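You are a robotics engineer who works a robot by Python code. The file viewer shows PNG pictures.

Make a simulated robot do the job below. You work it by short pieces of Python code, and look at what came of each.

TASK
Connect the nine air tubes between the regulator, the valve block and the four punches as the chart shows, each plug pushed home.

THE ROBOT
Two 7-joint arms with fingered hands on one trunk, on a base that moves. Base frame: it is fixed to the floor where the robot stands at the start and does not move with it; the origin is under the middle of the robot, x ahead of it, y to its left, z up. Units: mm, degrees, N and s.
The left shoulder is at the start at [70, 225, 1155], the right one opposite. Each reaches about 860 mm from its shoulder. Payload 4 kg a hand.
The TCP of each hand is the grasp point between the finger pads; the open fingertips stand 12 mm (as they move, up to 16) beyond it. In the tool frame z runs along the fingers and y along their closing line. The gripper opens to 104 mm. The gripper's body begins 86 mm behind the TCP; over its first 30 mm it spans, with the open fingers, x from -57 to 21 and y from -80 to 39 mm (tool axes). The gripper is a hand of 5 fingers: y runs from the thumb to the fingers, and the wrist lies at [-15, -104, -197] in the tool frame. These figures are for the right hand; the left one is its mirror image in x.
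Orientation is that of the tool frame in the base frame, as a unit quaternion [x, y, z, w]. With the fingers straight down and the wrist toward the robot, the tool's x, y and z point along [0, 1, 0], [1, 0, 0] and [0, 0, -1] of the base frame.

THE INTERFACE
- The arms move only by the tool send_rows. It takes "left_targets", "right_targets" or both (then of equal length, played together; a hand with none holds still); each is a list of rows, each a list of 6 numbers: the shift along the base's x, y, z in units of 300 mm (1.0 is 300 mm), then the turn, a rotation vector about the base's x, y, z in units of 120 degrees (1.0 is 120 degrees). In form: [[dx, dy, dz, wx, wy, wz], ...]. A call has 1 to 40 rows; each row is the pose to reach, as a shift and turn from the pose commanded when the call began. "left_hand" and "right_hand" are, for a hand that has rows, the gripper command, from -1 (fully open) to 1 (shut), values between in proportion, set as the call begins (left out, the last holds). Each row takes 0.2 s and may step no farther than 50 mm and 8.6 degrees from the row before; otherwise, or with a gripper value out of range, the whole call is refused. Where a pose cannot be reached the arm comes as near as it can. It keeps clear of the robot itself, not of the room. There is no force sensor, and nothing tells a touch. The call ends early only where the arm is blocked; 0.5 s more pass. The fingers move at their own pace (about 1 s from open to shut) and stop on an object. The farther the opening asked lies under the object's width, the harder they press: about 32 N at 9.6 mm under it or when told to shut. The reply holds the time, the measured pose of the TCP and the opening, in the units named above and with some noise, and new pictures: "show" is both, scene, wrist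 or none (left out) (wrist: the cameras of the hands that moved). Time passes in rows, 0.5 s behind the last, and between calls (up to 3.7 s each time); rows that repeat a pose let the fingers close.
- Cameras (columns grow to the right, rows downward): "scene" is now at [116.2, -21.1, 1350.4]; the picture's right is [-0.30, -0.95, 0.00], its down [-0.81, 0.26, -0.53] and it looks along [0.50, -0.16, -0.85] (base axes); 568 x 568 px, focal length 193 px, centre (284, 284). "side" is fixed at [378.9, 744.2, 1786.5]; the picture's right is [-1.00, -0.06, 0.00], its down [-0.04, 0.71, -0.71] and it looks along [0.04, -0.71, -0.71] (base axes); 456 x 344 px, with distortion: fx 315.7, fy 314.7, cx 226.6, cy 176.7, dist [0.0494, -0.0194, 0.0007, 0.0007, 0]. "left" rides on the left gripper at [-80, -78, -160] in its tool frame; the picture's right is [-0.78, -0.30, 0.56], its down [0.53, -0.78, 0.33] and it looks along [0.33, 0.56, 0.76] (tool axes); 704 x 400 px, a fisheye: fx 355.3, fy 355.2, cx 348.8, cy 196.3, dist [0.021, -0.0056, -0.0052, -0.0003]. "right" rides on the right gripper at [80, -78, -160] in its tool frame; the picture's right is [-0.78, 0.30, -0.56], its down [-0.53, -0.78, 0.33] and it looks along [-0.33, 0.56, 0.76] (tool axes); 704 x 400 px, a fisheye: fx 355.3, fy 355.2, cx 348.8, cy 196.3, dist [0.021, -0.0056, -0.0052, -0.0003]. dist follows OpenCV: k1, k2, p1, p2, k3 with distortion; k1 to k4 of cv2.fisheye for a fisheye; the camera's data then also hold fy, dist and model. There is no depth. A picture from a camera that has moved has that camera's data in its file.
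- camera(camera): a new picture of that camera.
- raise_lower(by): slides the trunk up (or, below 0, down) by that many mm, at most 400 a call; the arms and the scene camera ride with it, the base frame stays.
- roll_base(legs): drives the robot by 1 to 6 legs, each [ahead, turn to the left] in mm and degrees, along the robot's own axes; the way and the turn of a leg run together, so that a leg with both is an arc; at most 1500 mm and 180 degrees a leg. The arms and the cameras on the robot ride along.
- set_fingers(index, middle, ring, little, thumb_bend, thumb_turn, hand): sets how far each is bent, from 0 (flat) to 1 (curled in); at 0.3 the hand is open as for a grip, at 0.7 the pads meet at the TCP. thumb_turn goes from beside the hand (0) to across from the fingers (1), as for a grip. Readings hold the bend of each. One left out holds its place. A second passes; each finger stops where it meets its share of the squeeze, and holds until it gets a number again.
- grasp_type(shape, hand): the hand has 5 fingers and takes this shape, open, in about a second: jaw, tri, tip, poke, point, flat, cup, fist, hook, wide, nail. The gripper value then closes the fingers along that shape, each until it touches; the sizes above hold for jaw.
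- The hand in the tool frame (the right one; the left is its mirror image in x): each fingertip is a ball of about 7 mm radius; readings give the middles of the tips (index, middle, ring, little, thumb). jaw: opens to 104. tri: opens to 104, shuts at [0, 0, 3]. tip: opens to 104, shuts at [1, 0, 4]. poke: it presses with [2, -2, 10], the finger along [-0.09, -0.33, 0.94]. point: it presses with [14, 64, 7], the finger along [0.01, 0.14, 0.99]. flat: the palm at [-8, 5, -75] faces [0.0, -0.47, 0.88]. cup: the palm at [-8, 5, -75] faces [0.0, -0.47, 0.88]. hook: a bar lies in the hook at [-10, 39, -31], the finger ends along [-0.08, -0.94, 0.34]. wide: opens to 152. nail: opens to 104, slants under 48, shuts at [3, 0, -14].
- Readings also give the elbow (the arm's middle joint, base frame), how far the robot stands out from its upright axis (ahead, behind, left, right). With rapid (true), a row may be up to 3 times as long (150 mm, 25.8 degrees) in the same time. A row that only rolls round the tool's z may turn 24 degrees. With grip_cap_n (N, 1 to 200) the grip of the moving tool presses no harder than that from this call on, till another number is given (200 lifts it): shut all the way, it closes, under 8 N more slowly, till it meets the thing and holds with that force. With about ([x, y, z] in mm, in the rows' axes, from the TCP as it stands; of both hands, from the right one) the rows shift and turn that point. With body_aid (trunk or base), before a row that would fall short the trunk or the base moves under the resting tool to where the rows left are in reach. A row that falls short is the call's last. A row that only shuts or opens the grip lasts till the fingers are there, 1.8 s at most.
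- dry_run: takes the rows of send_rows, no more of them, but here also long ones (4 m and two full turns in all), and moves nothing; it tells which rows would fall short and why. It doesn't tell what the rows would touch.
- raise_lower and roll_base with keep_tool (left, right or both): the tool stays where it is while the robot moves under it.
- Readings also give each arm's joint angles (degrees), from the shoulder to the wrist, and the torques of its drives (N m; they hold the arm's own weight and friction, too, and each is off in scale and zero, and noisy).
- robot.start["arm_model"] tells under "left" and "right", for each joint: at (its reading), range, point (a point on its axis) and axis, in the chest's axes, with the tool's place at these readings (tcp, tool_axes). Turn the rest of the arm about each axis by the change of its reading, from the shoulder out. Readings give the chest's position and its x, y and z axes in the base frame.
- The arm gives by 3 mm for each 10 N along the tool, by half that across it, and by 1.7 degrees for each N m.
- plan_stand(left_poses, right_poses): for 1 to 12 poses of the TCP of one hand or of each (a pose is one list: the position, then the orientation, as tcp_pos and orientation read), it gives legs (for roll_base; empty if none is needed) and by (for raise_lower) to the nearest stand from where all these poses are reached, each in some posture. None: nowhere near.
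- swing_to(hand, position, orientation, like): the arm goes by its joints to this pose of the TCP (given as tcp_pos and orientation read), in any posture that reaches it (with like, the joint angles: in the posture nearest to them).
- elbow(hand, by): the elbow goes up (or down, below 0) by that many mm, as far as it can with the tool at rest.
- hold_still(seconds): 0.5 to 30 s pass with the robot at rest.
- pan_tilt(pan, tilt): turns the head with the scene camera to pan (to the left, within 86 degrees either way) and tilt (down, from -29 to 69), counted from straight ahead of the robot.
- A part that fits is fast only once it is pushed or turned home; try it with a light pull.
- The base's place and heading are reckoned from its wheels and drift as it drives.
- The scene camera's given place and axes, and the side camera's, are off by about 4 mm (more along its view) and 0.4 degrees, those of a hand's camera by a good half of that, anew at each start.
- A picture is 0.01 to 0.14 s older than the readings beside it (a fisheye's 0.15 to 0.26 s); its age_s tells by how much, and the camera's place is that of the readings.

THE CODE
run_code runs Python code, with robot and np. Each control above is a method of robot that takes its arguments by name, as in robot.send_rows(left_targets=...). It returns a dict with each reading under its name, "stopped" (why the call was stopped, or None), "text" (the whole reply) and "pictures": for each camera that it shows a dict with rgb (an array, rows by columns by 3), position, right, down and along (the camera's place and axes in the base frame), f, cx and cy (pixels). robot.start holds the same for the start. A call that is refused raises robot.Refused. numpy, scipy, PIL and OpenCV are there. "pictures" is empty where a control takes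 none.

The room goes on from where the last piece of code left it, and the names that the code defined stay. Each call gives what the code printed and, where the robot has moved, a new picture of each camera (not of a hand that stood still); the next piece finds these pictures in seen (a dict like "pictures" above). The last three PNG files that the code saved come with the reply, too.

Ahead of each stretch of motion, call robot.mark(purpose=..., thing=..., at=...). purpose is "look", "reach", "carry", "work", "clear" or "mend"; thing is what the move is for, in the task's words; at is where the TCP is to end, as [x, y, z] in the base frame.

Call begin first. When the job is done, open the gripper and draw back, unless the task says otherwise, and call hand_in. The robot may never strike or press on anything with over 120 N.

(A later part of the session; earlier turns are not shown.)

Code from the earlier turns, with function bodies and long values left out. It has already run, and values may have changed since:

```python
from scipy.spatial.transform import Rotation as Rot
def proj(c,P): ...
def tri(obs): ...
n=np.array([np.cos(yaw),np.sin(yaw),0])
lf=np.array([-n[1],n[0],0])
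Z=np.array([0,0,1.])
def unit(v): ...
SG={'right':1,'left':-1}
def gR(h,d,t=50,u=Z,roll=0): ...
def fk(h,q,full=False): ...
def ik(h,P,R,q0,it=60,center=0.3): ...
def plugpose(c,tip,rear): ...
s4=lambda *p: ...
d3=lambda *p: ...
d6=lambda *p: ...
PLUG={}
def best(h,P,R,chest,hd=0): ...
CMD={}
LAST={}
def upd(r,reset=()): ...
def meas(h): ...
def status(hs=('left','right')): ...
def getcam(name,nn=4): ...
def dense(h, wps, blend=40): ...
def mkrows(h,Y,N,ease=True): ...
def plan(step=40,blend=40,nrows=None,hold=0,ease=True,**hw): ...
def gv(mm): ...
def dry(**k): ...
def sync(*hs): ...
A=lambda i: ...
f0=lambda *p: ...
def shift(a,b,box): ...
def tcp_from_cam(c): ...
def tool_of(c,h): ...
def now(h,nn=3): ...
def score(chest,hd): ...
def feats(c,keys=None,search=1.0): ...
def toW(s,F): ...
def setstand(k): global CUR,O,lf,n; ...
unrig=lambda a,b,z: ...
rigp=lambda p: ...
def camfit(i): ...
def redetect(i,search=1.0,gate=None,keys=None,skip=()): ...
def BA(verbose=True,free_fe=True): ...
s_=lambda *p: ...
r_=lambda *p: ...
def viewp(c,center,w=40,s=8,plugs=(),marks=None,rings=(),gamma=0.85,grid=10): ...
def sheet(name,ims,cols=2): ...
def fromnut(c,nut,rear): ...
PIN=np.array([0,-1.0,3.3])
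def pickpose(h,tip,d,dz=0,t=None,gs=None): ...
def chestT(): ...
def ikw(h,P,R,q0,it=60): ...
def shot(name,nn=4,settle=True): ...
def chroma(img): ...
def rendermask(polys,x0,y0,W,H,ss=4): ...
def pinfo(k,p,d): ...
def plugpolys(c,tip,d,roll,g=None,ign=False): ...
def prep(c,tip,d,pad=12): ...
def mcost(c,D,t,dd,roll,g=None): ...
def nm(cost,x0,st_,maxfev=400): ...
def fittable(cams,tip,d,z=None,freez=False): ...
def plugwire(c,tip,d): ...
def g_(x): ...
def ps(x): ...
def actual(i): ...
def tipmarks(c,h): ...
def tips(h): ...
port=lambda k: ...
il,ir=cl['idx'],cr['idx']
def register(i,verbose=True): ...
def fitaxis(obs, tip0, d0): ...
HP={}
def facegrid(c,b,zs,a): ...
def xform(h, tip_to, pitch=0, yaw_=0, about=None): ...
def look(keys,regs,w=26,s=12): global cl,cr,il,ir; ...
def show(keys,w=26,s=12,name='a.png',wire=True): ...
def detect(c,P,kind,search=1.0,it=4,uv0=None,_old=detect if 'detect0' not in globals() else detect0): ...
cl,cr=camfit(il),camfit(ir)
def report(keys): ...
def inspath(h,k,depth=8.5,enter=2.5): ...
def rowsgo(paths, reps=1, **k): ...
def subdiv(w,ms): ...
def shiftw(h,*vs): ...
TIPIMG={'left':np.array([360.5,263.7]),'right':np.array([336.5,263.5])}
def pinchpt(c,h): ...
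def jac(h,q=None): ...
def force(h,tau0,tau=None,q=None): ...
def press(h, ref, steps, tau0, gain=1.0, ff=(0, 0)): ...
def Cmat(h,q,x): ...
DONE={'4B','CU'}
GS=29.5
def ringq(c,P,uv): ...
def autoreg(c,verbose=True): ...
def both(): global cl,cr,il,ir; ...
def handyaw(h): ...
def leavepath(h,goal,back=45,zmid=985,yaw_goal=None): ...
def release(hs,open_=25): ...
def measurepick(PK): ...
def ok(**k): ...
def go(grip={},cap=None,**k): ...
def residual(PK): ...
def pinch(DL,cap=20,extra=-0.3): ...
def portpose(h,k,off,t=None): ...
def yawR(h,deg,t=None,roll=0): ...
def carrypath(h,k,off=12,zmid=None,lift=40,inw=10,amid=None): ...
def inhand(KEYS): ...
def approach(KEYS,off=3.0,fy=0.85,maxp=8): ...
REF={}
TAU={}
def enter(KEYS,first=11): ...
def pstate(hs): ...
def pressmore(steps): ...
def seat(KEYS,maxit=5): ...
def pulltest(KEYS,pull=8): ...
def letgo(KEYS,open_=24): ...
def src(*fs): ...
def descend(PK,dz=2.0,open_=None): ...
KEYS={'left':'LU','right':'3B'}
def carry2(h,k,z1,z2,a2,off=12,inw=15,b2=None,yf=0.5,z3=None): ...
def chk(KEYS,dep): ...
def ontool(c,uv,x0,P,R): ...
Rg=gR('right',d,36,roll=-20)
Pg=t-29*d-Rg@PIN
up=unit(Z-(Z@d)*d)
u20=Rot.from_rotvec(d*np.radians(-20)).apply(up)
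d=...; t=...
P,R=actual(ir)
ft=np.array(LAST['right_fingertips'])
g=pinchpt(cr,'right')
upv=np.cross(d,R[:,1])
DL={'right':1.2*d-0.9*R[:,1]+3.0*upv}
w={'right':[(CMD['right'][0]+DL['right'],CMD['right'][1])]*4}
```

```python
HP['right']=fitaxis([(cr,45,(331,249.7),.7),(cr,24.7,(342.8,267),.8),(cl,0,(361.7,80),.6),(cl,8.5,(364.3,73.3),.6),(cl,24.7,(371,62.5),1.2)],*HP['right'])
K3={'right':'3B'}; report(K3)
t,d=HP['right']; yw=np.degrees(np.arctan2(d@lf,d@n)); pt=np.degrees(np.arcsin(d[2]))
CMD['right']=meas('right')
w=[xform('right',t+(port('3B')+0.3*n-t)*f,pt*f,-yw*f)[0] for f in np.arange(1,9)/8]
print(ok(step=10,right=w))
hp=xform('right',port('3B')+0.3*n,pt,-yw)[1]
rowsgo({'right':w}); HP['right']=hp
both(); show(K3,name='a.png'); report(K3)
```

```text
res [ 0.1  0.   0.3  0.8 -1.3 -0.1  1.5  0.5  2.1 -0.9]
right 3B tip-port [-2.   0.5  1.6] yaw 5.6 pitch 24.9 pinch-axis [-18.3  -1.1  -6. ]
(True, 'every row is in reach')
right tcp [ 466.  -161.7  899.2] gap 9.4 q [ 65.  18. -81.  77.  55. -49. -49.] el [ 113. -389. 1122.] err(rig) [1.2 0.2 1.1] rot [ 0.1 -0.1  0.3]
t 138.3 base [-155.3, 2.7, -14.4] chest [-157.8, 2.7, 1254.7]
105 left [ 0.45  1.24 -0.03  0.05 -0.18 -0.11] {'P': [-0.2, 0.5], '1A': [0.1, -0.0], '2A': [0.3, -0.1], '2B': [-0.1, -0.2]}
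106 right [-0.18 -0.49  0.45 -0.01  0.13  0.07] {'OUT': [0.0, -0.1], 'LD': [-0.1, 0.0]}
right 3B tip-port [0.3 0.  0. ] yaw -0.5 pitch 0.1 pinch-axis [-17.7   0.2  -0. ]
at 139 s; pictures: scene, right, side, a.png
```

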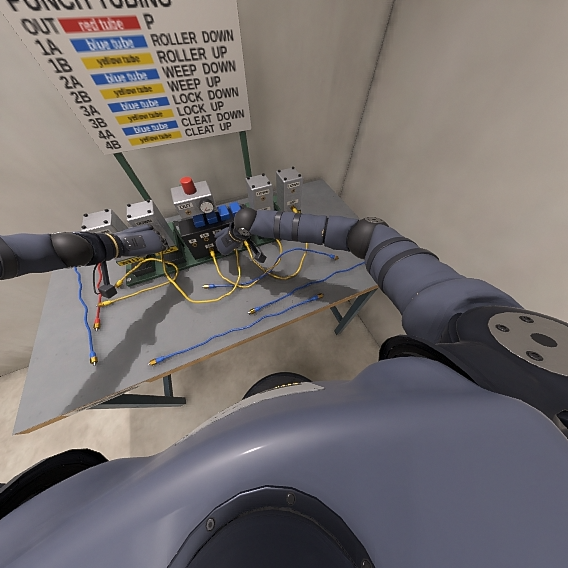

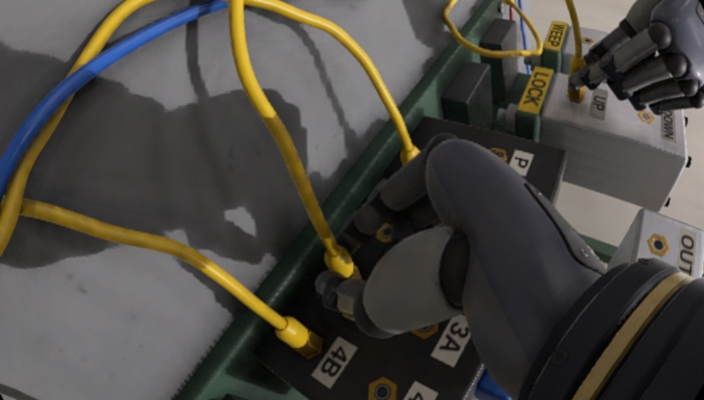

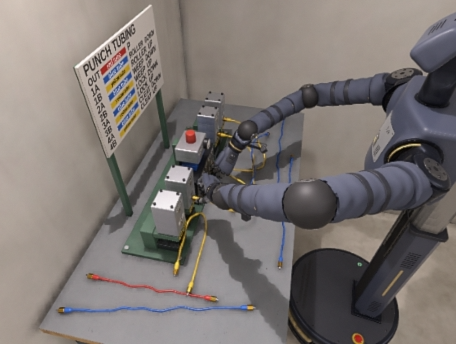

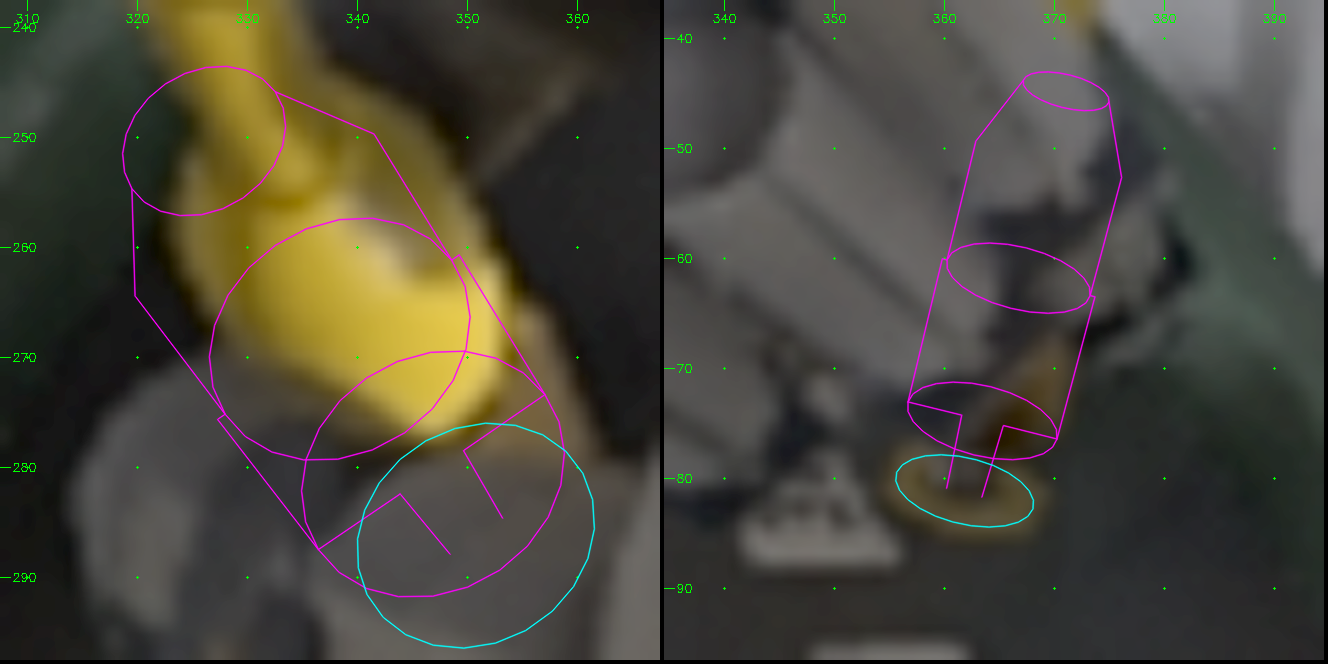

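```python
HP['right']=fitaxis([(cr,45,(330.7,249.3),.7),(cr,24.7,(342.7,267.3),.8),(cl,0,(360.3,80.3),.7),(cl,8.5,(361.8,74),1.2),(cl,45,(369.3,44),1.5)],*HP['right'])
report(K3); t,d=HP['right']
sheet('a.png',[viewp(cr,TIPIMG['right'],30,11,[HP['right']],marks=[TIPIMG['right']],rings=[port('3B')],gamma=.6),viewp(cl,(363,72),16,20,[],rings=[],gamma=.45)])
P,R=actual(ir); ft=np.array(LAST['right_fingertips'])
for f in ft[[0,4]]: x=P+R@f-t; print(f,'s',round(-x@d,1),'y',round(x@R[:,1],1),'up',round(x@np.cross(d,R[:,1]),1))
```

```text
res [ 0.1 -0.1 -0.2 -0.  -0.1  0.3 -0.  -0.1 -0.2 -0.3]
right 3B tip-port [-1.4  1.2  2.7] yaw -0.5 pitch -0.5 pinch-axis [-19.4   1.3   2.9]
[1.1 9.2 3.4] s 27.6 y 10.9 up -4.1
[ -0.2 -12.5   2.7] s 27.3 y -10.8 up -2.8
at 139 s; pictures: a.png
```

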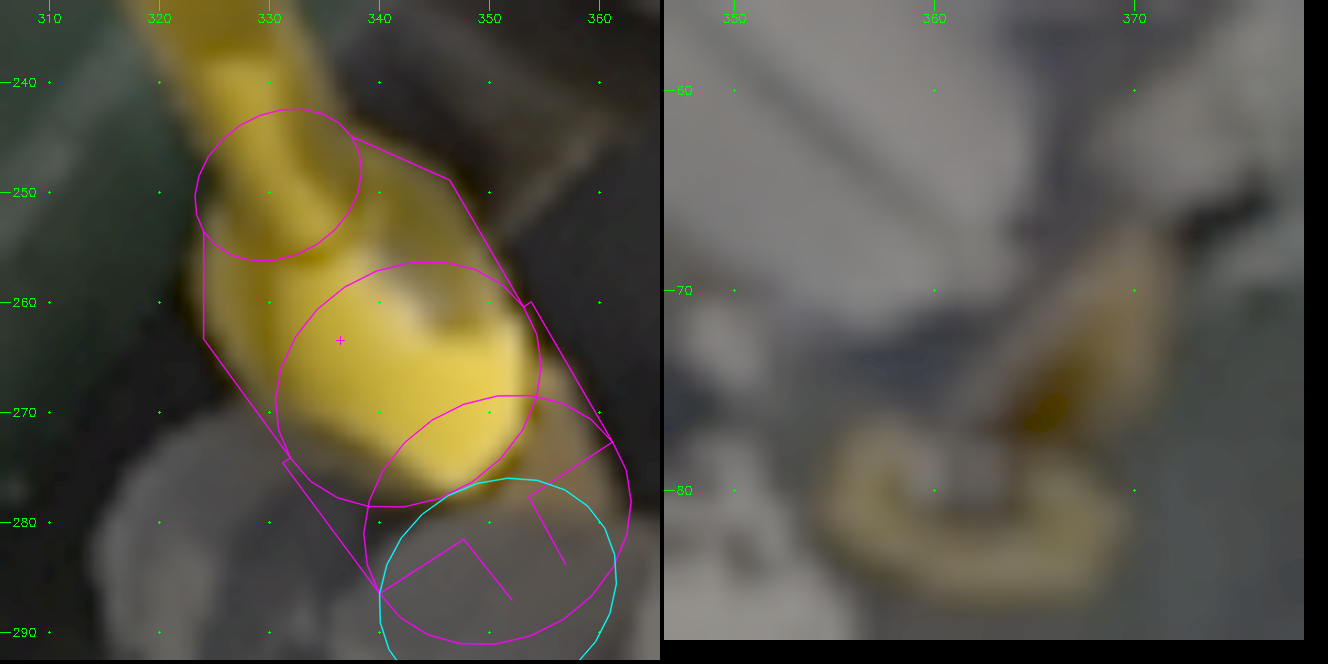

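```python
CMD['right']=meas('right'); REF['right']=CMD['right'][0]+0.7*n-0.8*lf-2.0*Z; TAU['right']=np.array(LAST['right_joint torques'])
rowsgo({'right':shiftw('right',(0,-0.8,-2.4),(0.7,-0.8,-2.4),(2.5,-0.8,-2.2),(4.5,-0.8,-2.0),(6.5,-1,-2.0))}); pstate(K3)
HP['right']=(port('3B')+3.2*n,n); both()
sheet('a.png',[viewp(cr,TIPIMG['right'],30,11,[HP['right']],marks=[TIPIMG['right']],rings=[port('3B')],gamma=.6),viewp(cl,(363,72),16,20,[HP['right']],rings=[],gamma=.45)])
```

```text
right tcp [ 469.4 -163.2  897.9] gap 6.8 q [ 65.  18. -81.  75.  56. -49. -50.] el [ 119. -385. 1122.] err(rig) [-2.9  0.   0.7] rot [-0.3  0.2 -0.1]
t 140.1 base [-155.4, 2.7, -14.4] chest [-156.9, 3.3, 1253.2]
  right cmd [ 5.8 -0.2  0. ] meas [ 2.9 -0.2  0.7] F [ 6.2  0.2 -0.4] gap 6.8 [  2.1  10.2   3.9   1.6 -12.6   3.4]
107 left [ 0.57  0.84  0.06  0.14 -0.13 -0.13] {'P': [-0.2, 0.5], '1A': [0.2, -0.1], '2A': [0.1, -0.3], '2B': [-0.0, -0.2], '3B': [-0.1, 0.4]}
108 right [ 0.01 -0.67  0.52  0.05  0.2   0.11] {'OUT': [0.1, -0.1], 'LD': [-0.2, 0.1]}
at 140 s; pictures: scene, right, side, a.png
```

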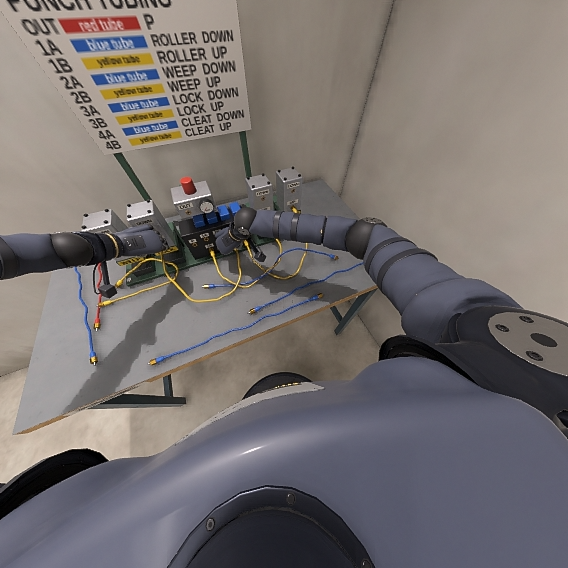

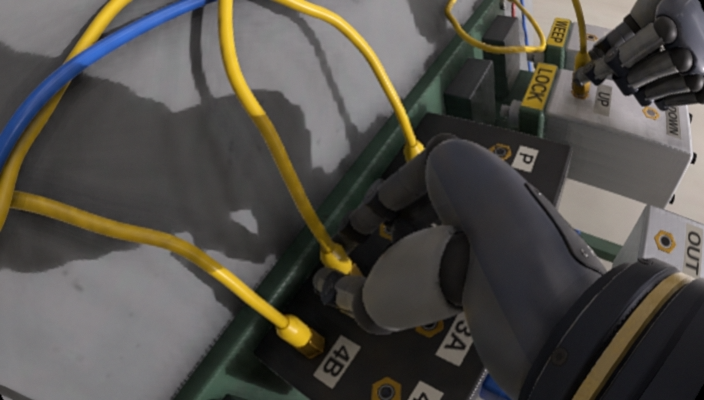

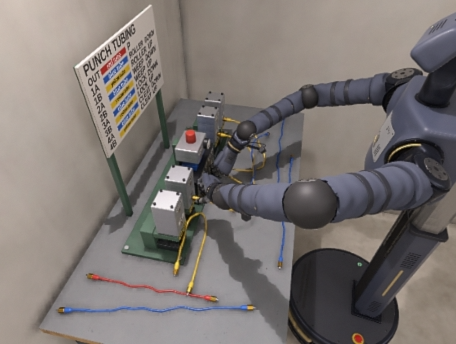

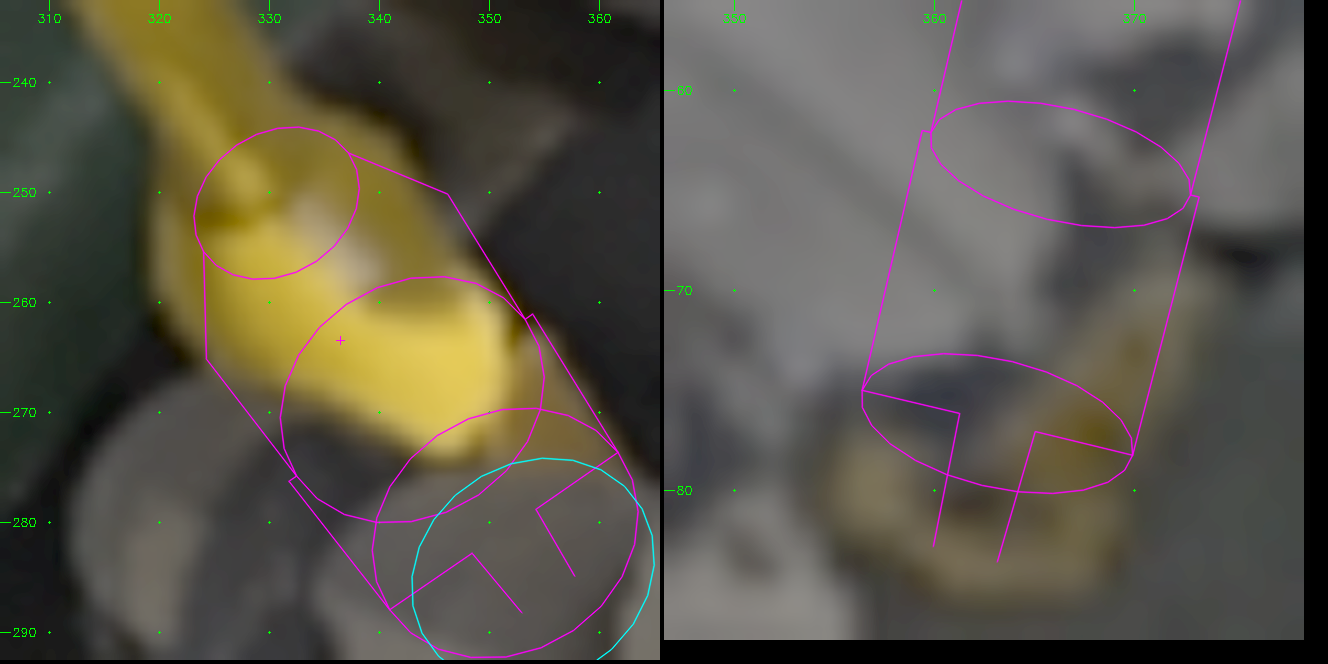

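```python
robot.mark(purpose='work',thing='yellow plugs into 3B and LOCK UP',at=(REF['right']+8.5*n).round().tolist())
REF['right']=REF['right']+1.8*Z-0.5*lf
pressmore({'left':6,'right':6})
pressmore({'left':4,'right':5})
DONE_=set(DONE); DONE|={'3B','LU'}
chk(KEYS,8.5)
```

```text
left cmd [16.7  3.2 -0.2] meas [ 9.2 -0.4  1. ] F [12.9  0.3 -0.5] gap 9.1 [ -2.1   9.4   4.1  -1.4 -13.1   2. ]
  right cmd [11.8 -0.7 -0.9] meas [ 4.4  1.5 -2. ] F [12.1 -0.3  0.9] gap 7.3 [  1.2   9.8   3.9   1.6 -12.6   3.4]
  left cmd [20.7  4.4 -1. ] meas [ 9.9 -0.2  1.6] F [18.8  1.  -2.4] gap 9.1 [ -2.1   9.4   4.1  -1.4 -13.1   2. ]
  right cmd [16.8 -2.5  0.7] meas [8.7 0.3 0.7] F [13.8 -1.4  1.5] gap 6.7 [  1.5  10.3   4.    1.8 -12.7   2.8]
109 left [-0.03  0.9  -0.03  0.04 -0.11 -0.19] {'P': [-0.6, 0.3], '1A': [0.1, -0.0], '2A': [0.2, -0.1], '2B': [0.1, -0.1]}
110 right [ 0.92 -0.27  1.16 -0.02  0.09  0.09] {'P': [0.5, -0.0], 'OUT': [-0.0, 0.1], 'LD': [-0.6, -0.1]}
at 142 s; pictures: scene, right, left, side, a.png
```

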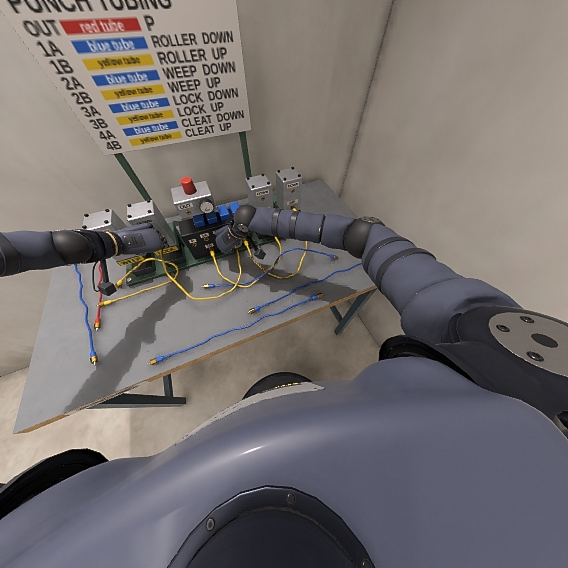

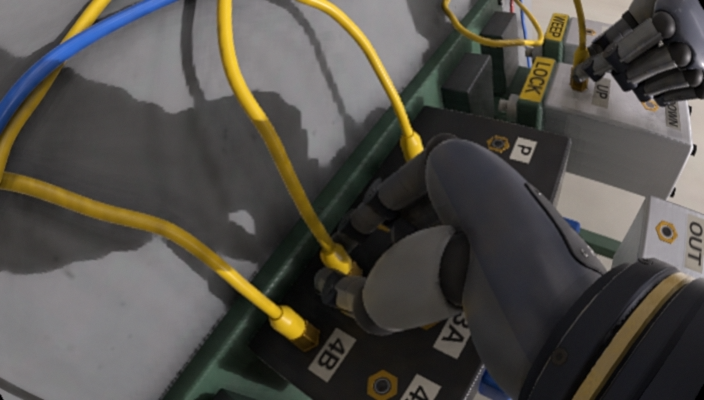

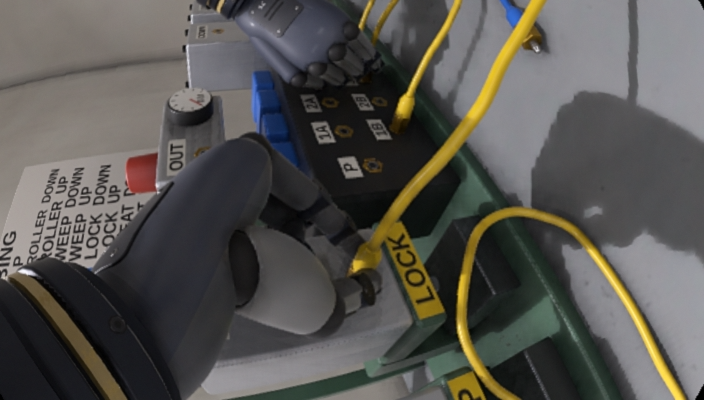

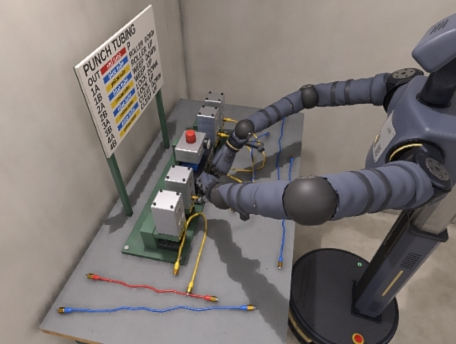

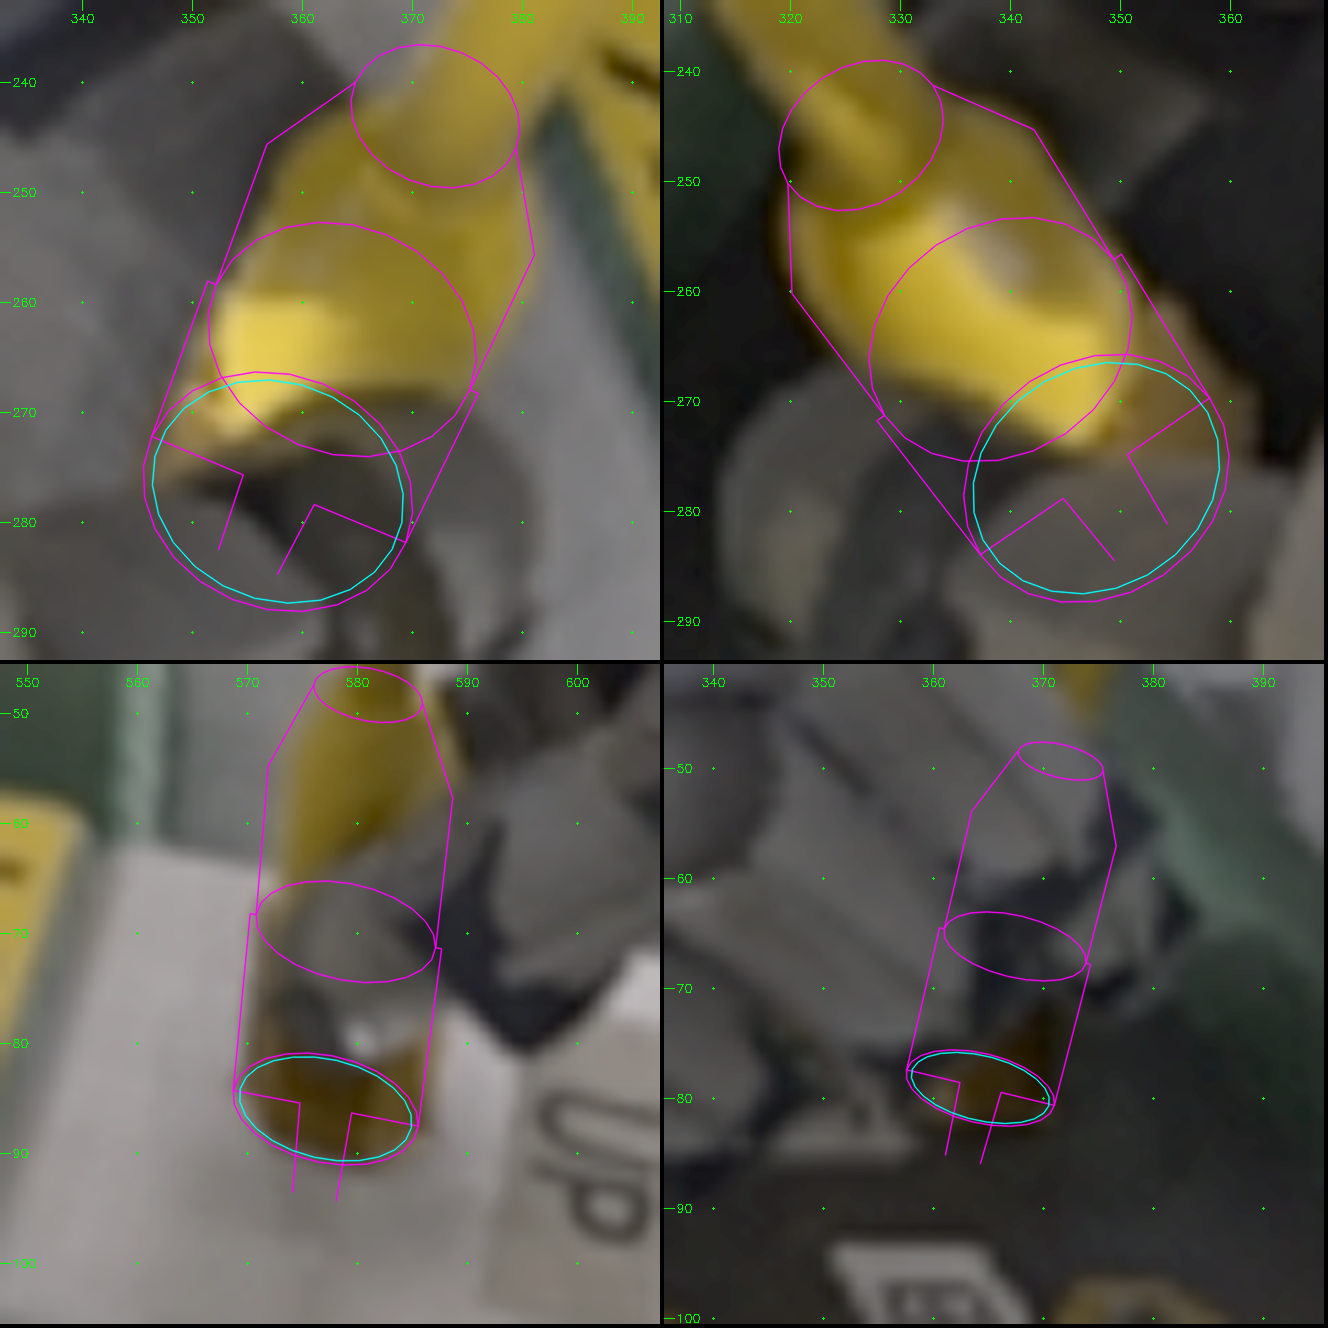

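```python
pressmore({'right':3.5})
print(pulltest(KEYS)); chk(KEYS,8.5)
```

```text
right cmd [20.3 -3.2  0.1] meas [10.1 -0.2 -0.6] F [18.5 -2.2  2.8] gap 6.8 [  1.5  10.3   4.    2.1 -11.8   2.7]
left tcp [504.9  56.5 987.8] gap 8.8 q [ 113.   46. -145.   98.   35.    5.    8.] el [ 238.  369. 1334.] err(rig) [ 5.1  0.6 -1.9] rot [ 0.3 -0.3  0.6]
right tcp [ 473.6 -163.7  898.3] gap 6.7 q [ 65.  18. -81.  76.  55. -49. -50.] el [ 116. -388. 1123.] err(rig) [ 6.6  0.  -0.7] rot [-0.2  0.1 -0.2]
t 144.4 base [-155.1, 2.6, -14.4] chest [-153.5, 2.7, 1255.2]
  left cmd [ 0.5 -1.   0. ] meas [ 5.6 -0.3 -1.9] F [-6.9 -0.6  0.2] gap 8.8 [ -0.7   8.8   3.8   2.  -13.8   2.1]
  right cmd [0.5 0.5 0. ] meas [ 7.1  0.5 -0.7] F [-4.3 -0.5 -0.4] gap 6.7 [  1.   10.7   4.1  -0.3 -11.8   3.6]
True
111 left [ 0.01  1.1   0.15  0.08 -0.08 -0.14] {'P': [-0.6, 0.5], '1A': [0.2, -0.1], '2A': [0.3, 0.0], '2B': [-0.1, -0.2]}
112 right [ 0.99 -0.59  0.52 -0.09  0.04  0.18] {'P': [0.5, -0.0], 'OUT': [-0.0, 0.1], 'LD': [-0.6, -0.1]}
at 144 s; pictures: scene, left, side, a.png
```

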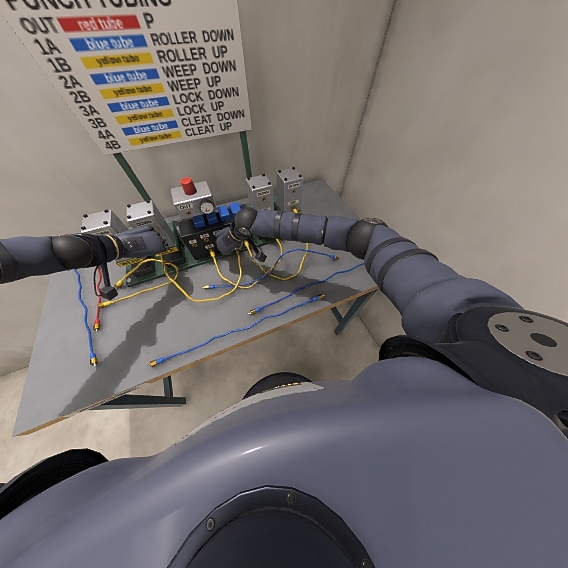

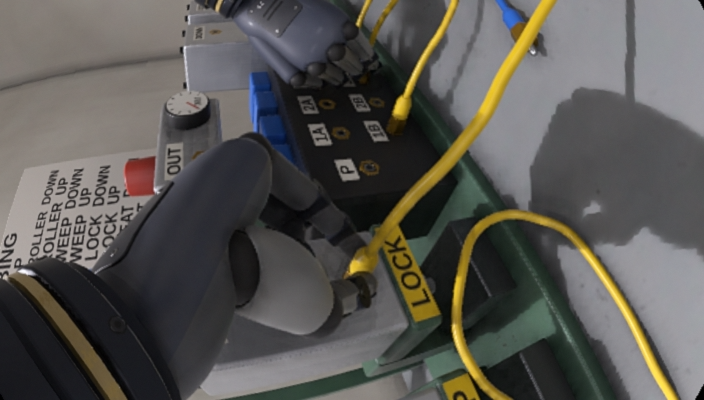

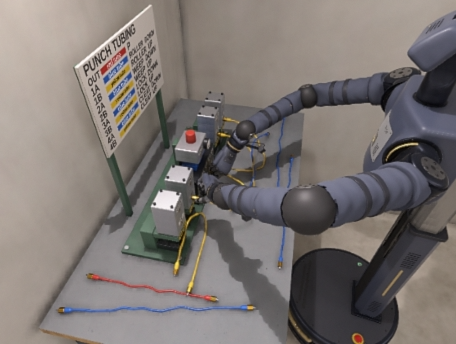

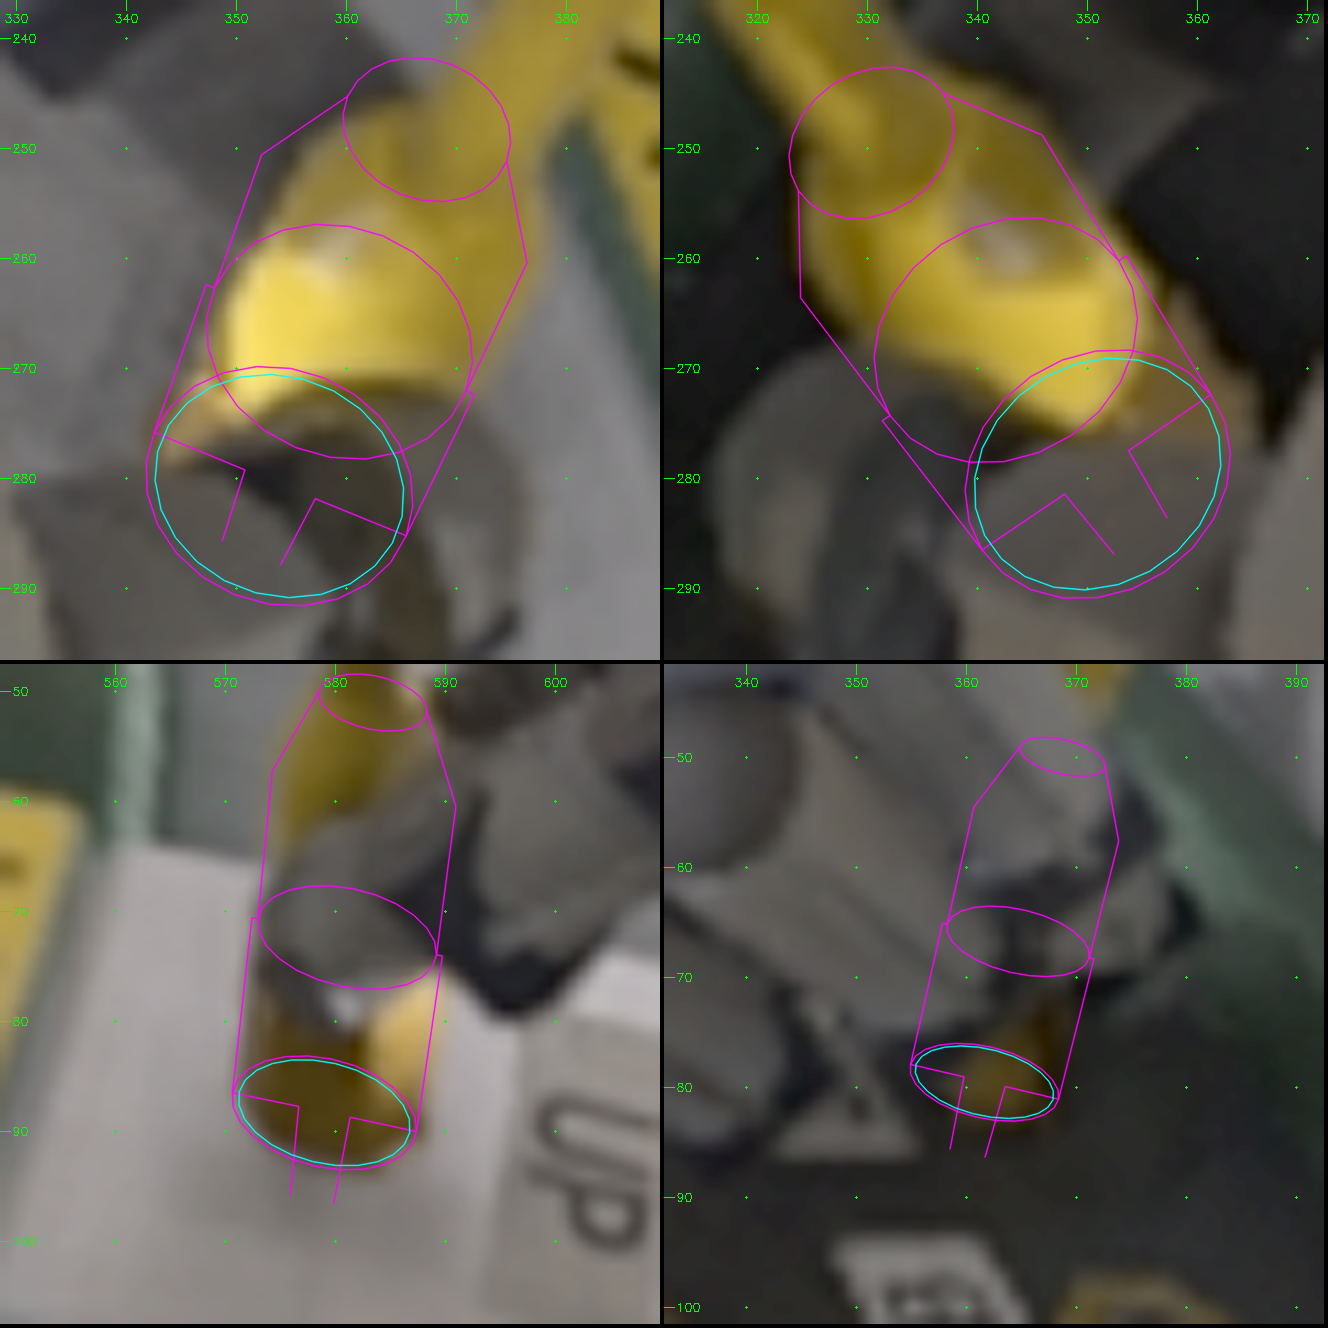

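```python
cs=shot('scene'); cd=shot('side'); iS,iD=cs['idx'],cd['idx']
cs=autoreg(cs)
c93=camfit(93); c85=camfit(85); c87=camfit(87)
sheet('a.png',[viewp(cs,(115,290),26,12,gamma=.8),viewp(cd,(182,275),26,12,gamma=.8),viewp(c93,(345,165),39,8,gamma=.8),viewp(c85,(338,175),39,8,gamma=.8)])
```

```text
113 scene no ports
at 144 s; pictures: a.png
```

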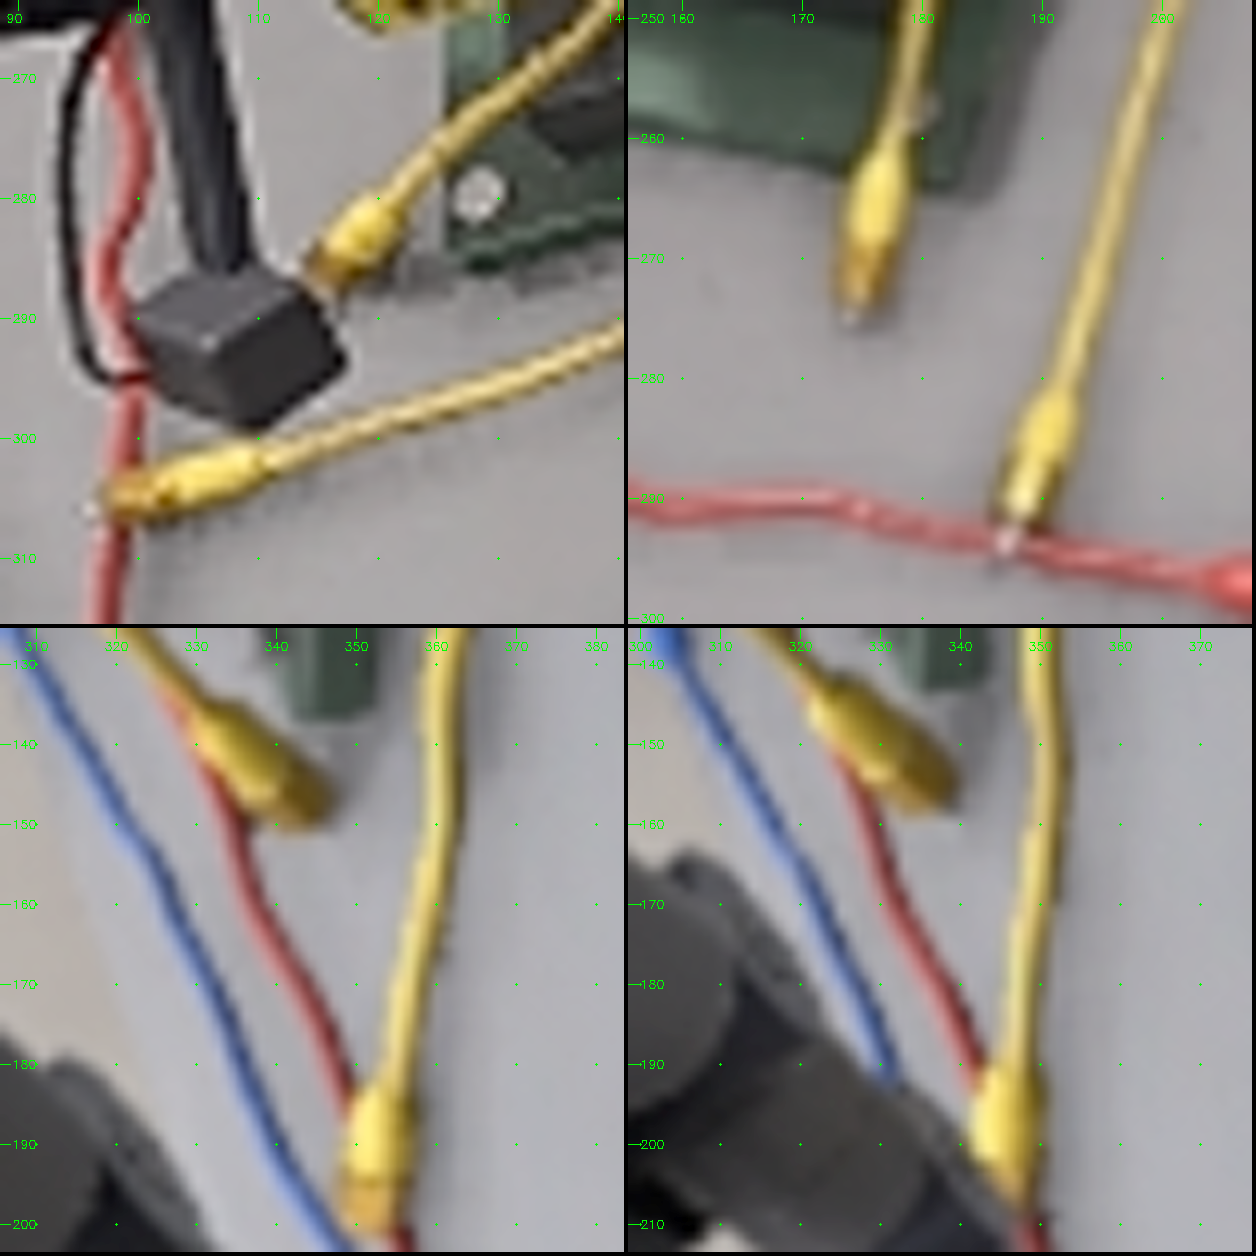

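```python
A0=(unrig(515,350,855),unit(0.1*n+0.9*lf-0.4*Z))
YA=fitaxis([(cs,45,(121.3,280.3),.6),(cs,24.7,(117.7,284.3),.6),(cd,45,(177.7,260.7),.6),(cd,24.7,(175.7,268.3),.6),(cd,0,(174,274.7),.5),(c93,45,(331.3,137.3),.6),(c93,24.7,(339.3,144),.8),(c85,45,(323,144.3),.6),(c85,24.7,(331.7,151.7),.8)],*A0); pinfo('A',*YA)
B0=(unrig(455,405,862),unit(0.1*n+lf))
YB=fitaxis([(cs,45,(111,301.7),.6),(cs,0,(96,306),.6),(cd,45,(191.5,281),.6),(cd,0,(187,294),.5),(c93,45,(353.7,184),.6),(c93,24.7,(352.3,192.5),.8),(c85,45,(346.3,191.7),.6)],*B0); pinfo('B',*YB)
print(tri([(c93,(330,30)),(c85,(318,29)),(cd,(199,213))]), rigp(tri([(c93,(330,30)),(c85,(318,29)),(cd,(199,213))])[0]))
print(rigp(tri([(c93,(287,65)),(c85,(275,68)),(cl,(462,320))])[0]))
sheet('a.png',[viewp(cs,(115,290),26,12,[YA,YB],gamma=.8),viewp(cd,(182,275),26,12,[YA,YB],gamma=.8),viewp(c93,(345,165),39,8,[YA,YB],gamma=.8),viewp(c85,(338,175),39,8,[YA,YB],gamma=.8)])
```

```text
res [-0.7  0.9  1.1 -1.7  3.7  4.4  3.   2.   1.1  4.7  0.1  0.1 -1.9 -2.5 -0.9 -0.7 -2.6 -3.4]
A [523.7 355.3 852.2] yaw 75.9 pitch -36.0
res [-0.3  0.1 -0.7 -2.6  4.9  2.7  1.9  3.2  0.1 -0.4 -1.2 -2.2 -0.8 -1.4]
B [462.5 407.8 862. ] yaw 81.2 pitch 3.2
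(array([513.28,  55.67, 893.74]), [array([-1.2, -3.9]), array([-5. , -2.3]), array([0.8, 2.7])]) [500.49 134.04 893.74]
[503.97 181.78 938.68]
at 144 s; pictures: a.png
```

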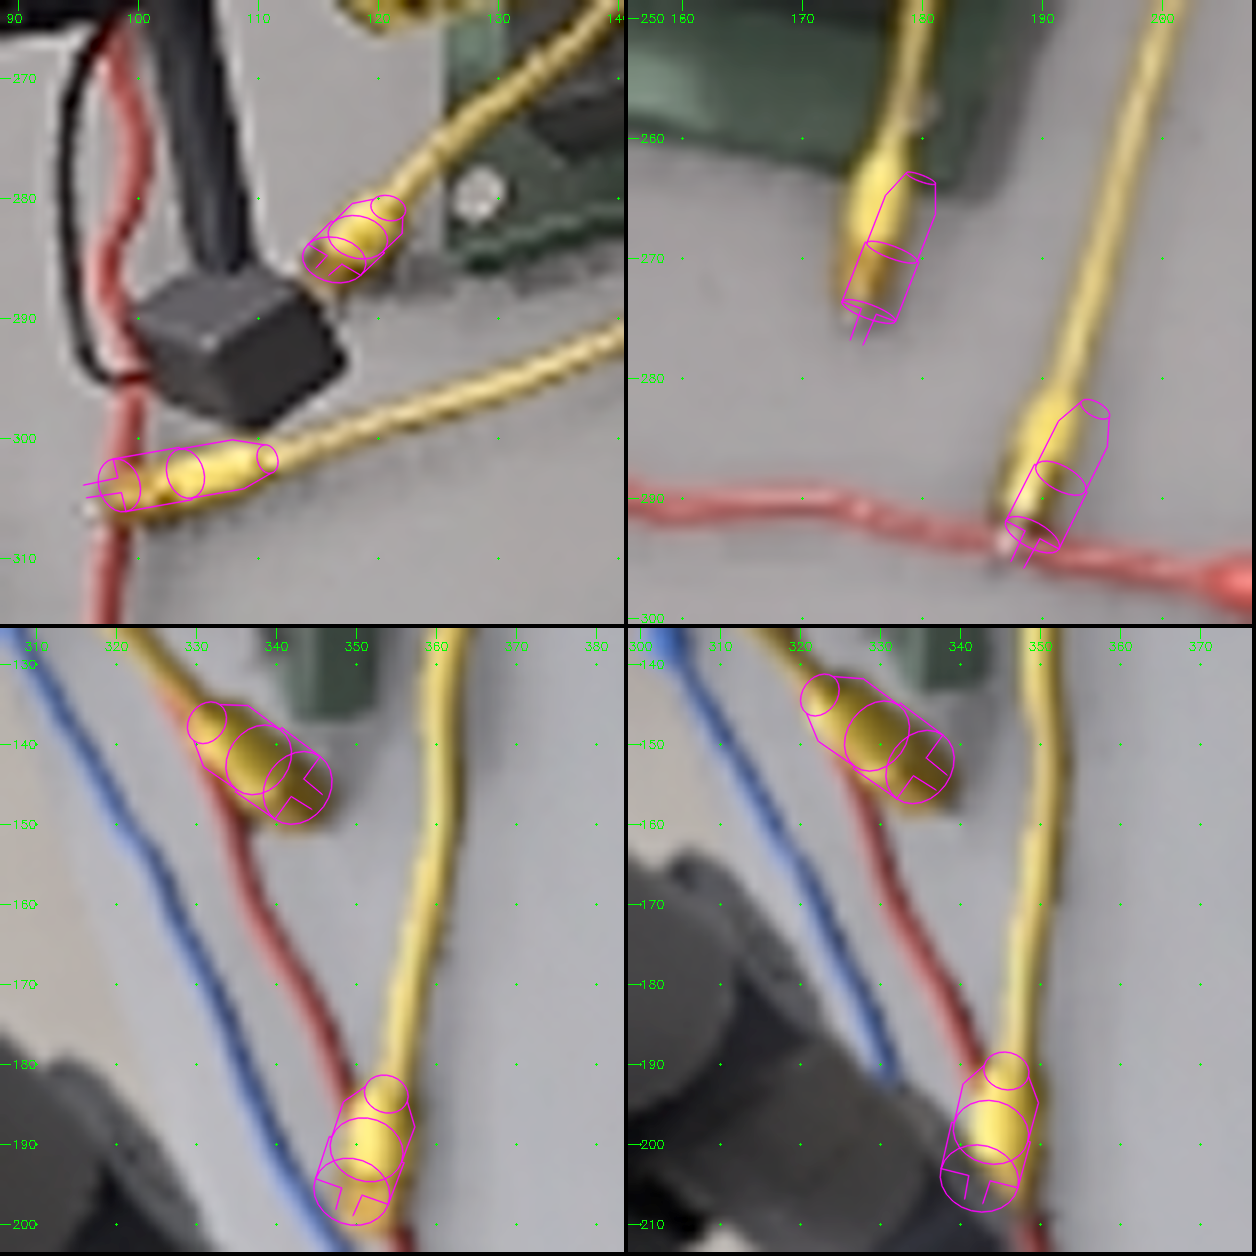

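```python
YA=fitaxis([(cs,45,(121.3,280.3),.6),(cs,24.7,(117.7,284.3),.6),(c93,45,(331.3,137.3),.6),(c93,24.7,(339.3,144),.8),(c85,45,(323,144.3),.6),(c85,24.7,(331.7,151.7),.8)],*A0); pinfo('A',*YA)
# hand sample points (right hand), with radii
HS=[((0,-20,3),8),((0,20,3),8),((3,32,-12),9),((3,47,-30),10),((6,45,-62),13),((0,-32,-25),10),((0,-36,-55),14),((5,-35,-85),20),
    ((-12,45,-45),10),((-29,42,-48),10),((-46,36,-55),10),((-10,0,-46),8),((-25,-5,-55),8),((-37,-6,-62),8),((-30,35,-75),14),((-45,25,-85),13),((5,20,-95),18),
    ((5,-20,-120),20),((-40,-20,-120),20),((-15,-55,-150),36),((-15,-104,-197),40),((80,-78,-160),24),((40,-80,-165),12)]
HSP=np.array([p for p,r in HS],float); HSR=np.array([r for p,r in HS],float)
BOX={'WEEP':((518,587),(210,281),(850,1097)),'LOCK':((518,587),(100,171),(850,1097)),'ROLL':((518,587),(-261,-190),(850,1097)),'CLEAT':((518,587),(-371,-300),(850,1097)),
     'valve':((519.5,600),(-165,75),(850,985)),'reg':((519.5,600),(-72,45),(1035,1105)),'gauge':((503,520),(-64,-20),(1058,1102)),'plate':((500,715),(-405,315),(800,862)),'table':((157,836),(-700,578),(800,850)),'wall':((847,900),(-2000,2000),(0,3000))}
def clear(h,P,R,skip=0):
    X=P+(HSP*[SG[h],1,1])[skip:]@R.T; X=np.c_[(X-O)@n,(X-O)@lf,X[:,2]]; best=(1e9,)
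    for k,b in BOX.items():
        b=np.array(b); dd=np.linalg.norm(np.maximum(0,np.maximum(b[:,0]-X,X-b[:,1])),axis=1)-HSR[skip:]; j=dd.argmin()
        if dd[j]<best[0]: best=(round(dd[j],1),k,HS[j+skip][0])
    return best
def pathclear(h,w,skip=0,blend=40):
    Y=dense(h,w,blend); out=[clear(h,y[:3],Rot.from_quat(y[3:]).as_matrix(),skip) for y in Y[::8]]; j=int(np.argmin([o[0] for o in out])); return out[j],round(j/len(out),2)
t,d=YA
for tt,ro in ((45,0),(45,12),(45,-12),(42,12)):
    R=gR('left',d,tt,roll=ro); P=t-GS*d-R@PIN; print(tt,ro,clear('left',P,R,2),'wrist',rigp(P+R@np.array([15,-104,-197])).round(),'cam',rigp(P+R@np.array([-80,-78,-160])).round(),ok(step=150,nrows=20,left=[(P,R)]))
print(rigp(LAST['chest position']))
```

```text
res [-1.2  0.8  0.6  0.3  0.6  0.1  0.1  0.4 -0.3 -0.6 -0.7 -0.4]
A [513.3 357.2 850.4] yaw 94.9 pitch -37.5
45 0 (16.2, 'WEEP', (5, -20, -120)) wrist [ 414.  314. 1069.] cam [ 447.  227. 1020.] (True, 'every row is in reach')
45 12 (11.0, 'plate', (3, 32, -12)) wrist [ 447.  328. 1083.] cam [ 460.  237. 1032.] (True, 'every row is in reach')
45 -12 (19.6, 'WEEP', (5, 20, -95)) wrist [ 386.  296. 1049.] cam [ 438.  216. 1006.] (True, 'every row is in reach')
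42 12 (11.7, 'plate', (3, 32, -12)) wrist [ 447.  338. 1083.] cam [ 462.  245. 1036.] (True, 'every row is in reach')
[-150.03  -21.6  1255.2 ]
at 144 s; pictures: scene, side
```

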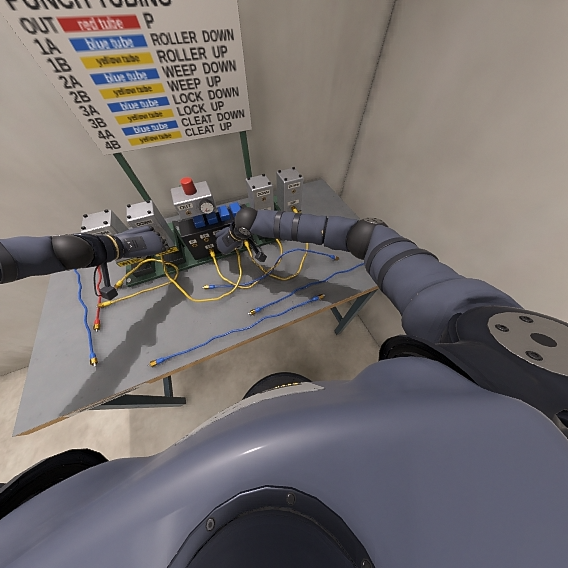

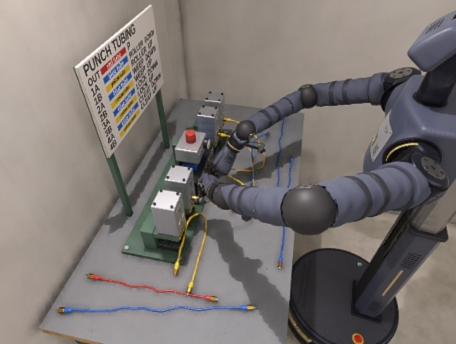

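```python
dA=np.cos(np.radians(37))*(np.cos(np.radians(85))*n+np.sin(np.radians(85))*lf)-np.sin(np.radians(37))*Z
YA=(YA[0]-22*YA[1]+22*dA,dA); PLUG['yA']=YA
RA=gR('left',dA,45,roll=-8); PA=YA[0]-GS*dA-RA@PIN
save=dict(CMD)
for h in KEYS: CMD[h]=(REF[h]+8*n,CMD[h][1])
Pl,Rl=CMD['left']; Pr,Rr=CMD['right']
rv=Rot.from_matrix(RA@Rl.T).as_rotvec(); mid=lambda f:Rot.from_rotvec(rv*f).as_matrix()@Rl
pl=[(Pl-45*Rl[:,2],Rl),(unrig(432,240,1015),mid(.45)),(unrig(455,335,975),mid(.9)),(PA+55*Z+8*lf-6*n,RA)]
OBSP=(unrig(425,-225,1035),yawR('right',8,45))
pr=[(Pr-50*Rr[:,2],Rr),(unrig(435,-150,1010),yawR('right',4,42,roll=-8)),OBSP]
print(pathclear('left',pl),pathclear('right',pr),ok(step=32,left=pl,right=pr))
def camat(h,P,R):
    c={'left':cl,'right':cr}[h]; P0,R0=actual(c['idx']); M=R@R0.T; o=dict(c); o['position']=P+M@(c['position']-P0)
    for k in ('right','down','along'): o[k]=M@c[k]
    return o
co=camat('right',*OBSP); print({k:proj(co,port(k))[0].round() for k in ('2B','WU','1A','P','LD','WD','2A')})
CMD.update(save)
```

```text
((12.3, 'LOCK', (0, -20, 3)), 0.0) ((8.5, 'valve', (-46, 36, -55)), 0.0) (False, 'left hand would fall short: row 21 (row 21: joint 5, 7 at its end (1 is at the shoulder); short by 12.0 mm and 2.0 degrees; another posture of the arm reaches the last pose; with body_aid the robot looks for a place from which the rows are in reach)')
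{'2B': array([292., 161.]), 'WU': array([410.,  64.]), '1A': array([345., 144.]), 'P': array([349., 123.]), 'LD': array([440.,  97.]), 'WD': array([447.,  67.]), '2A': array([333., 166.])}
at 144 s; pictures: scene, side
```

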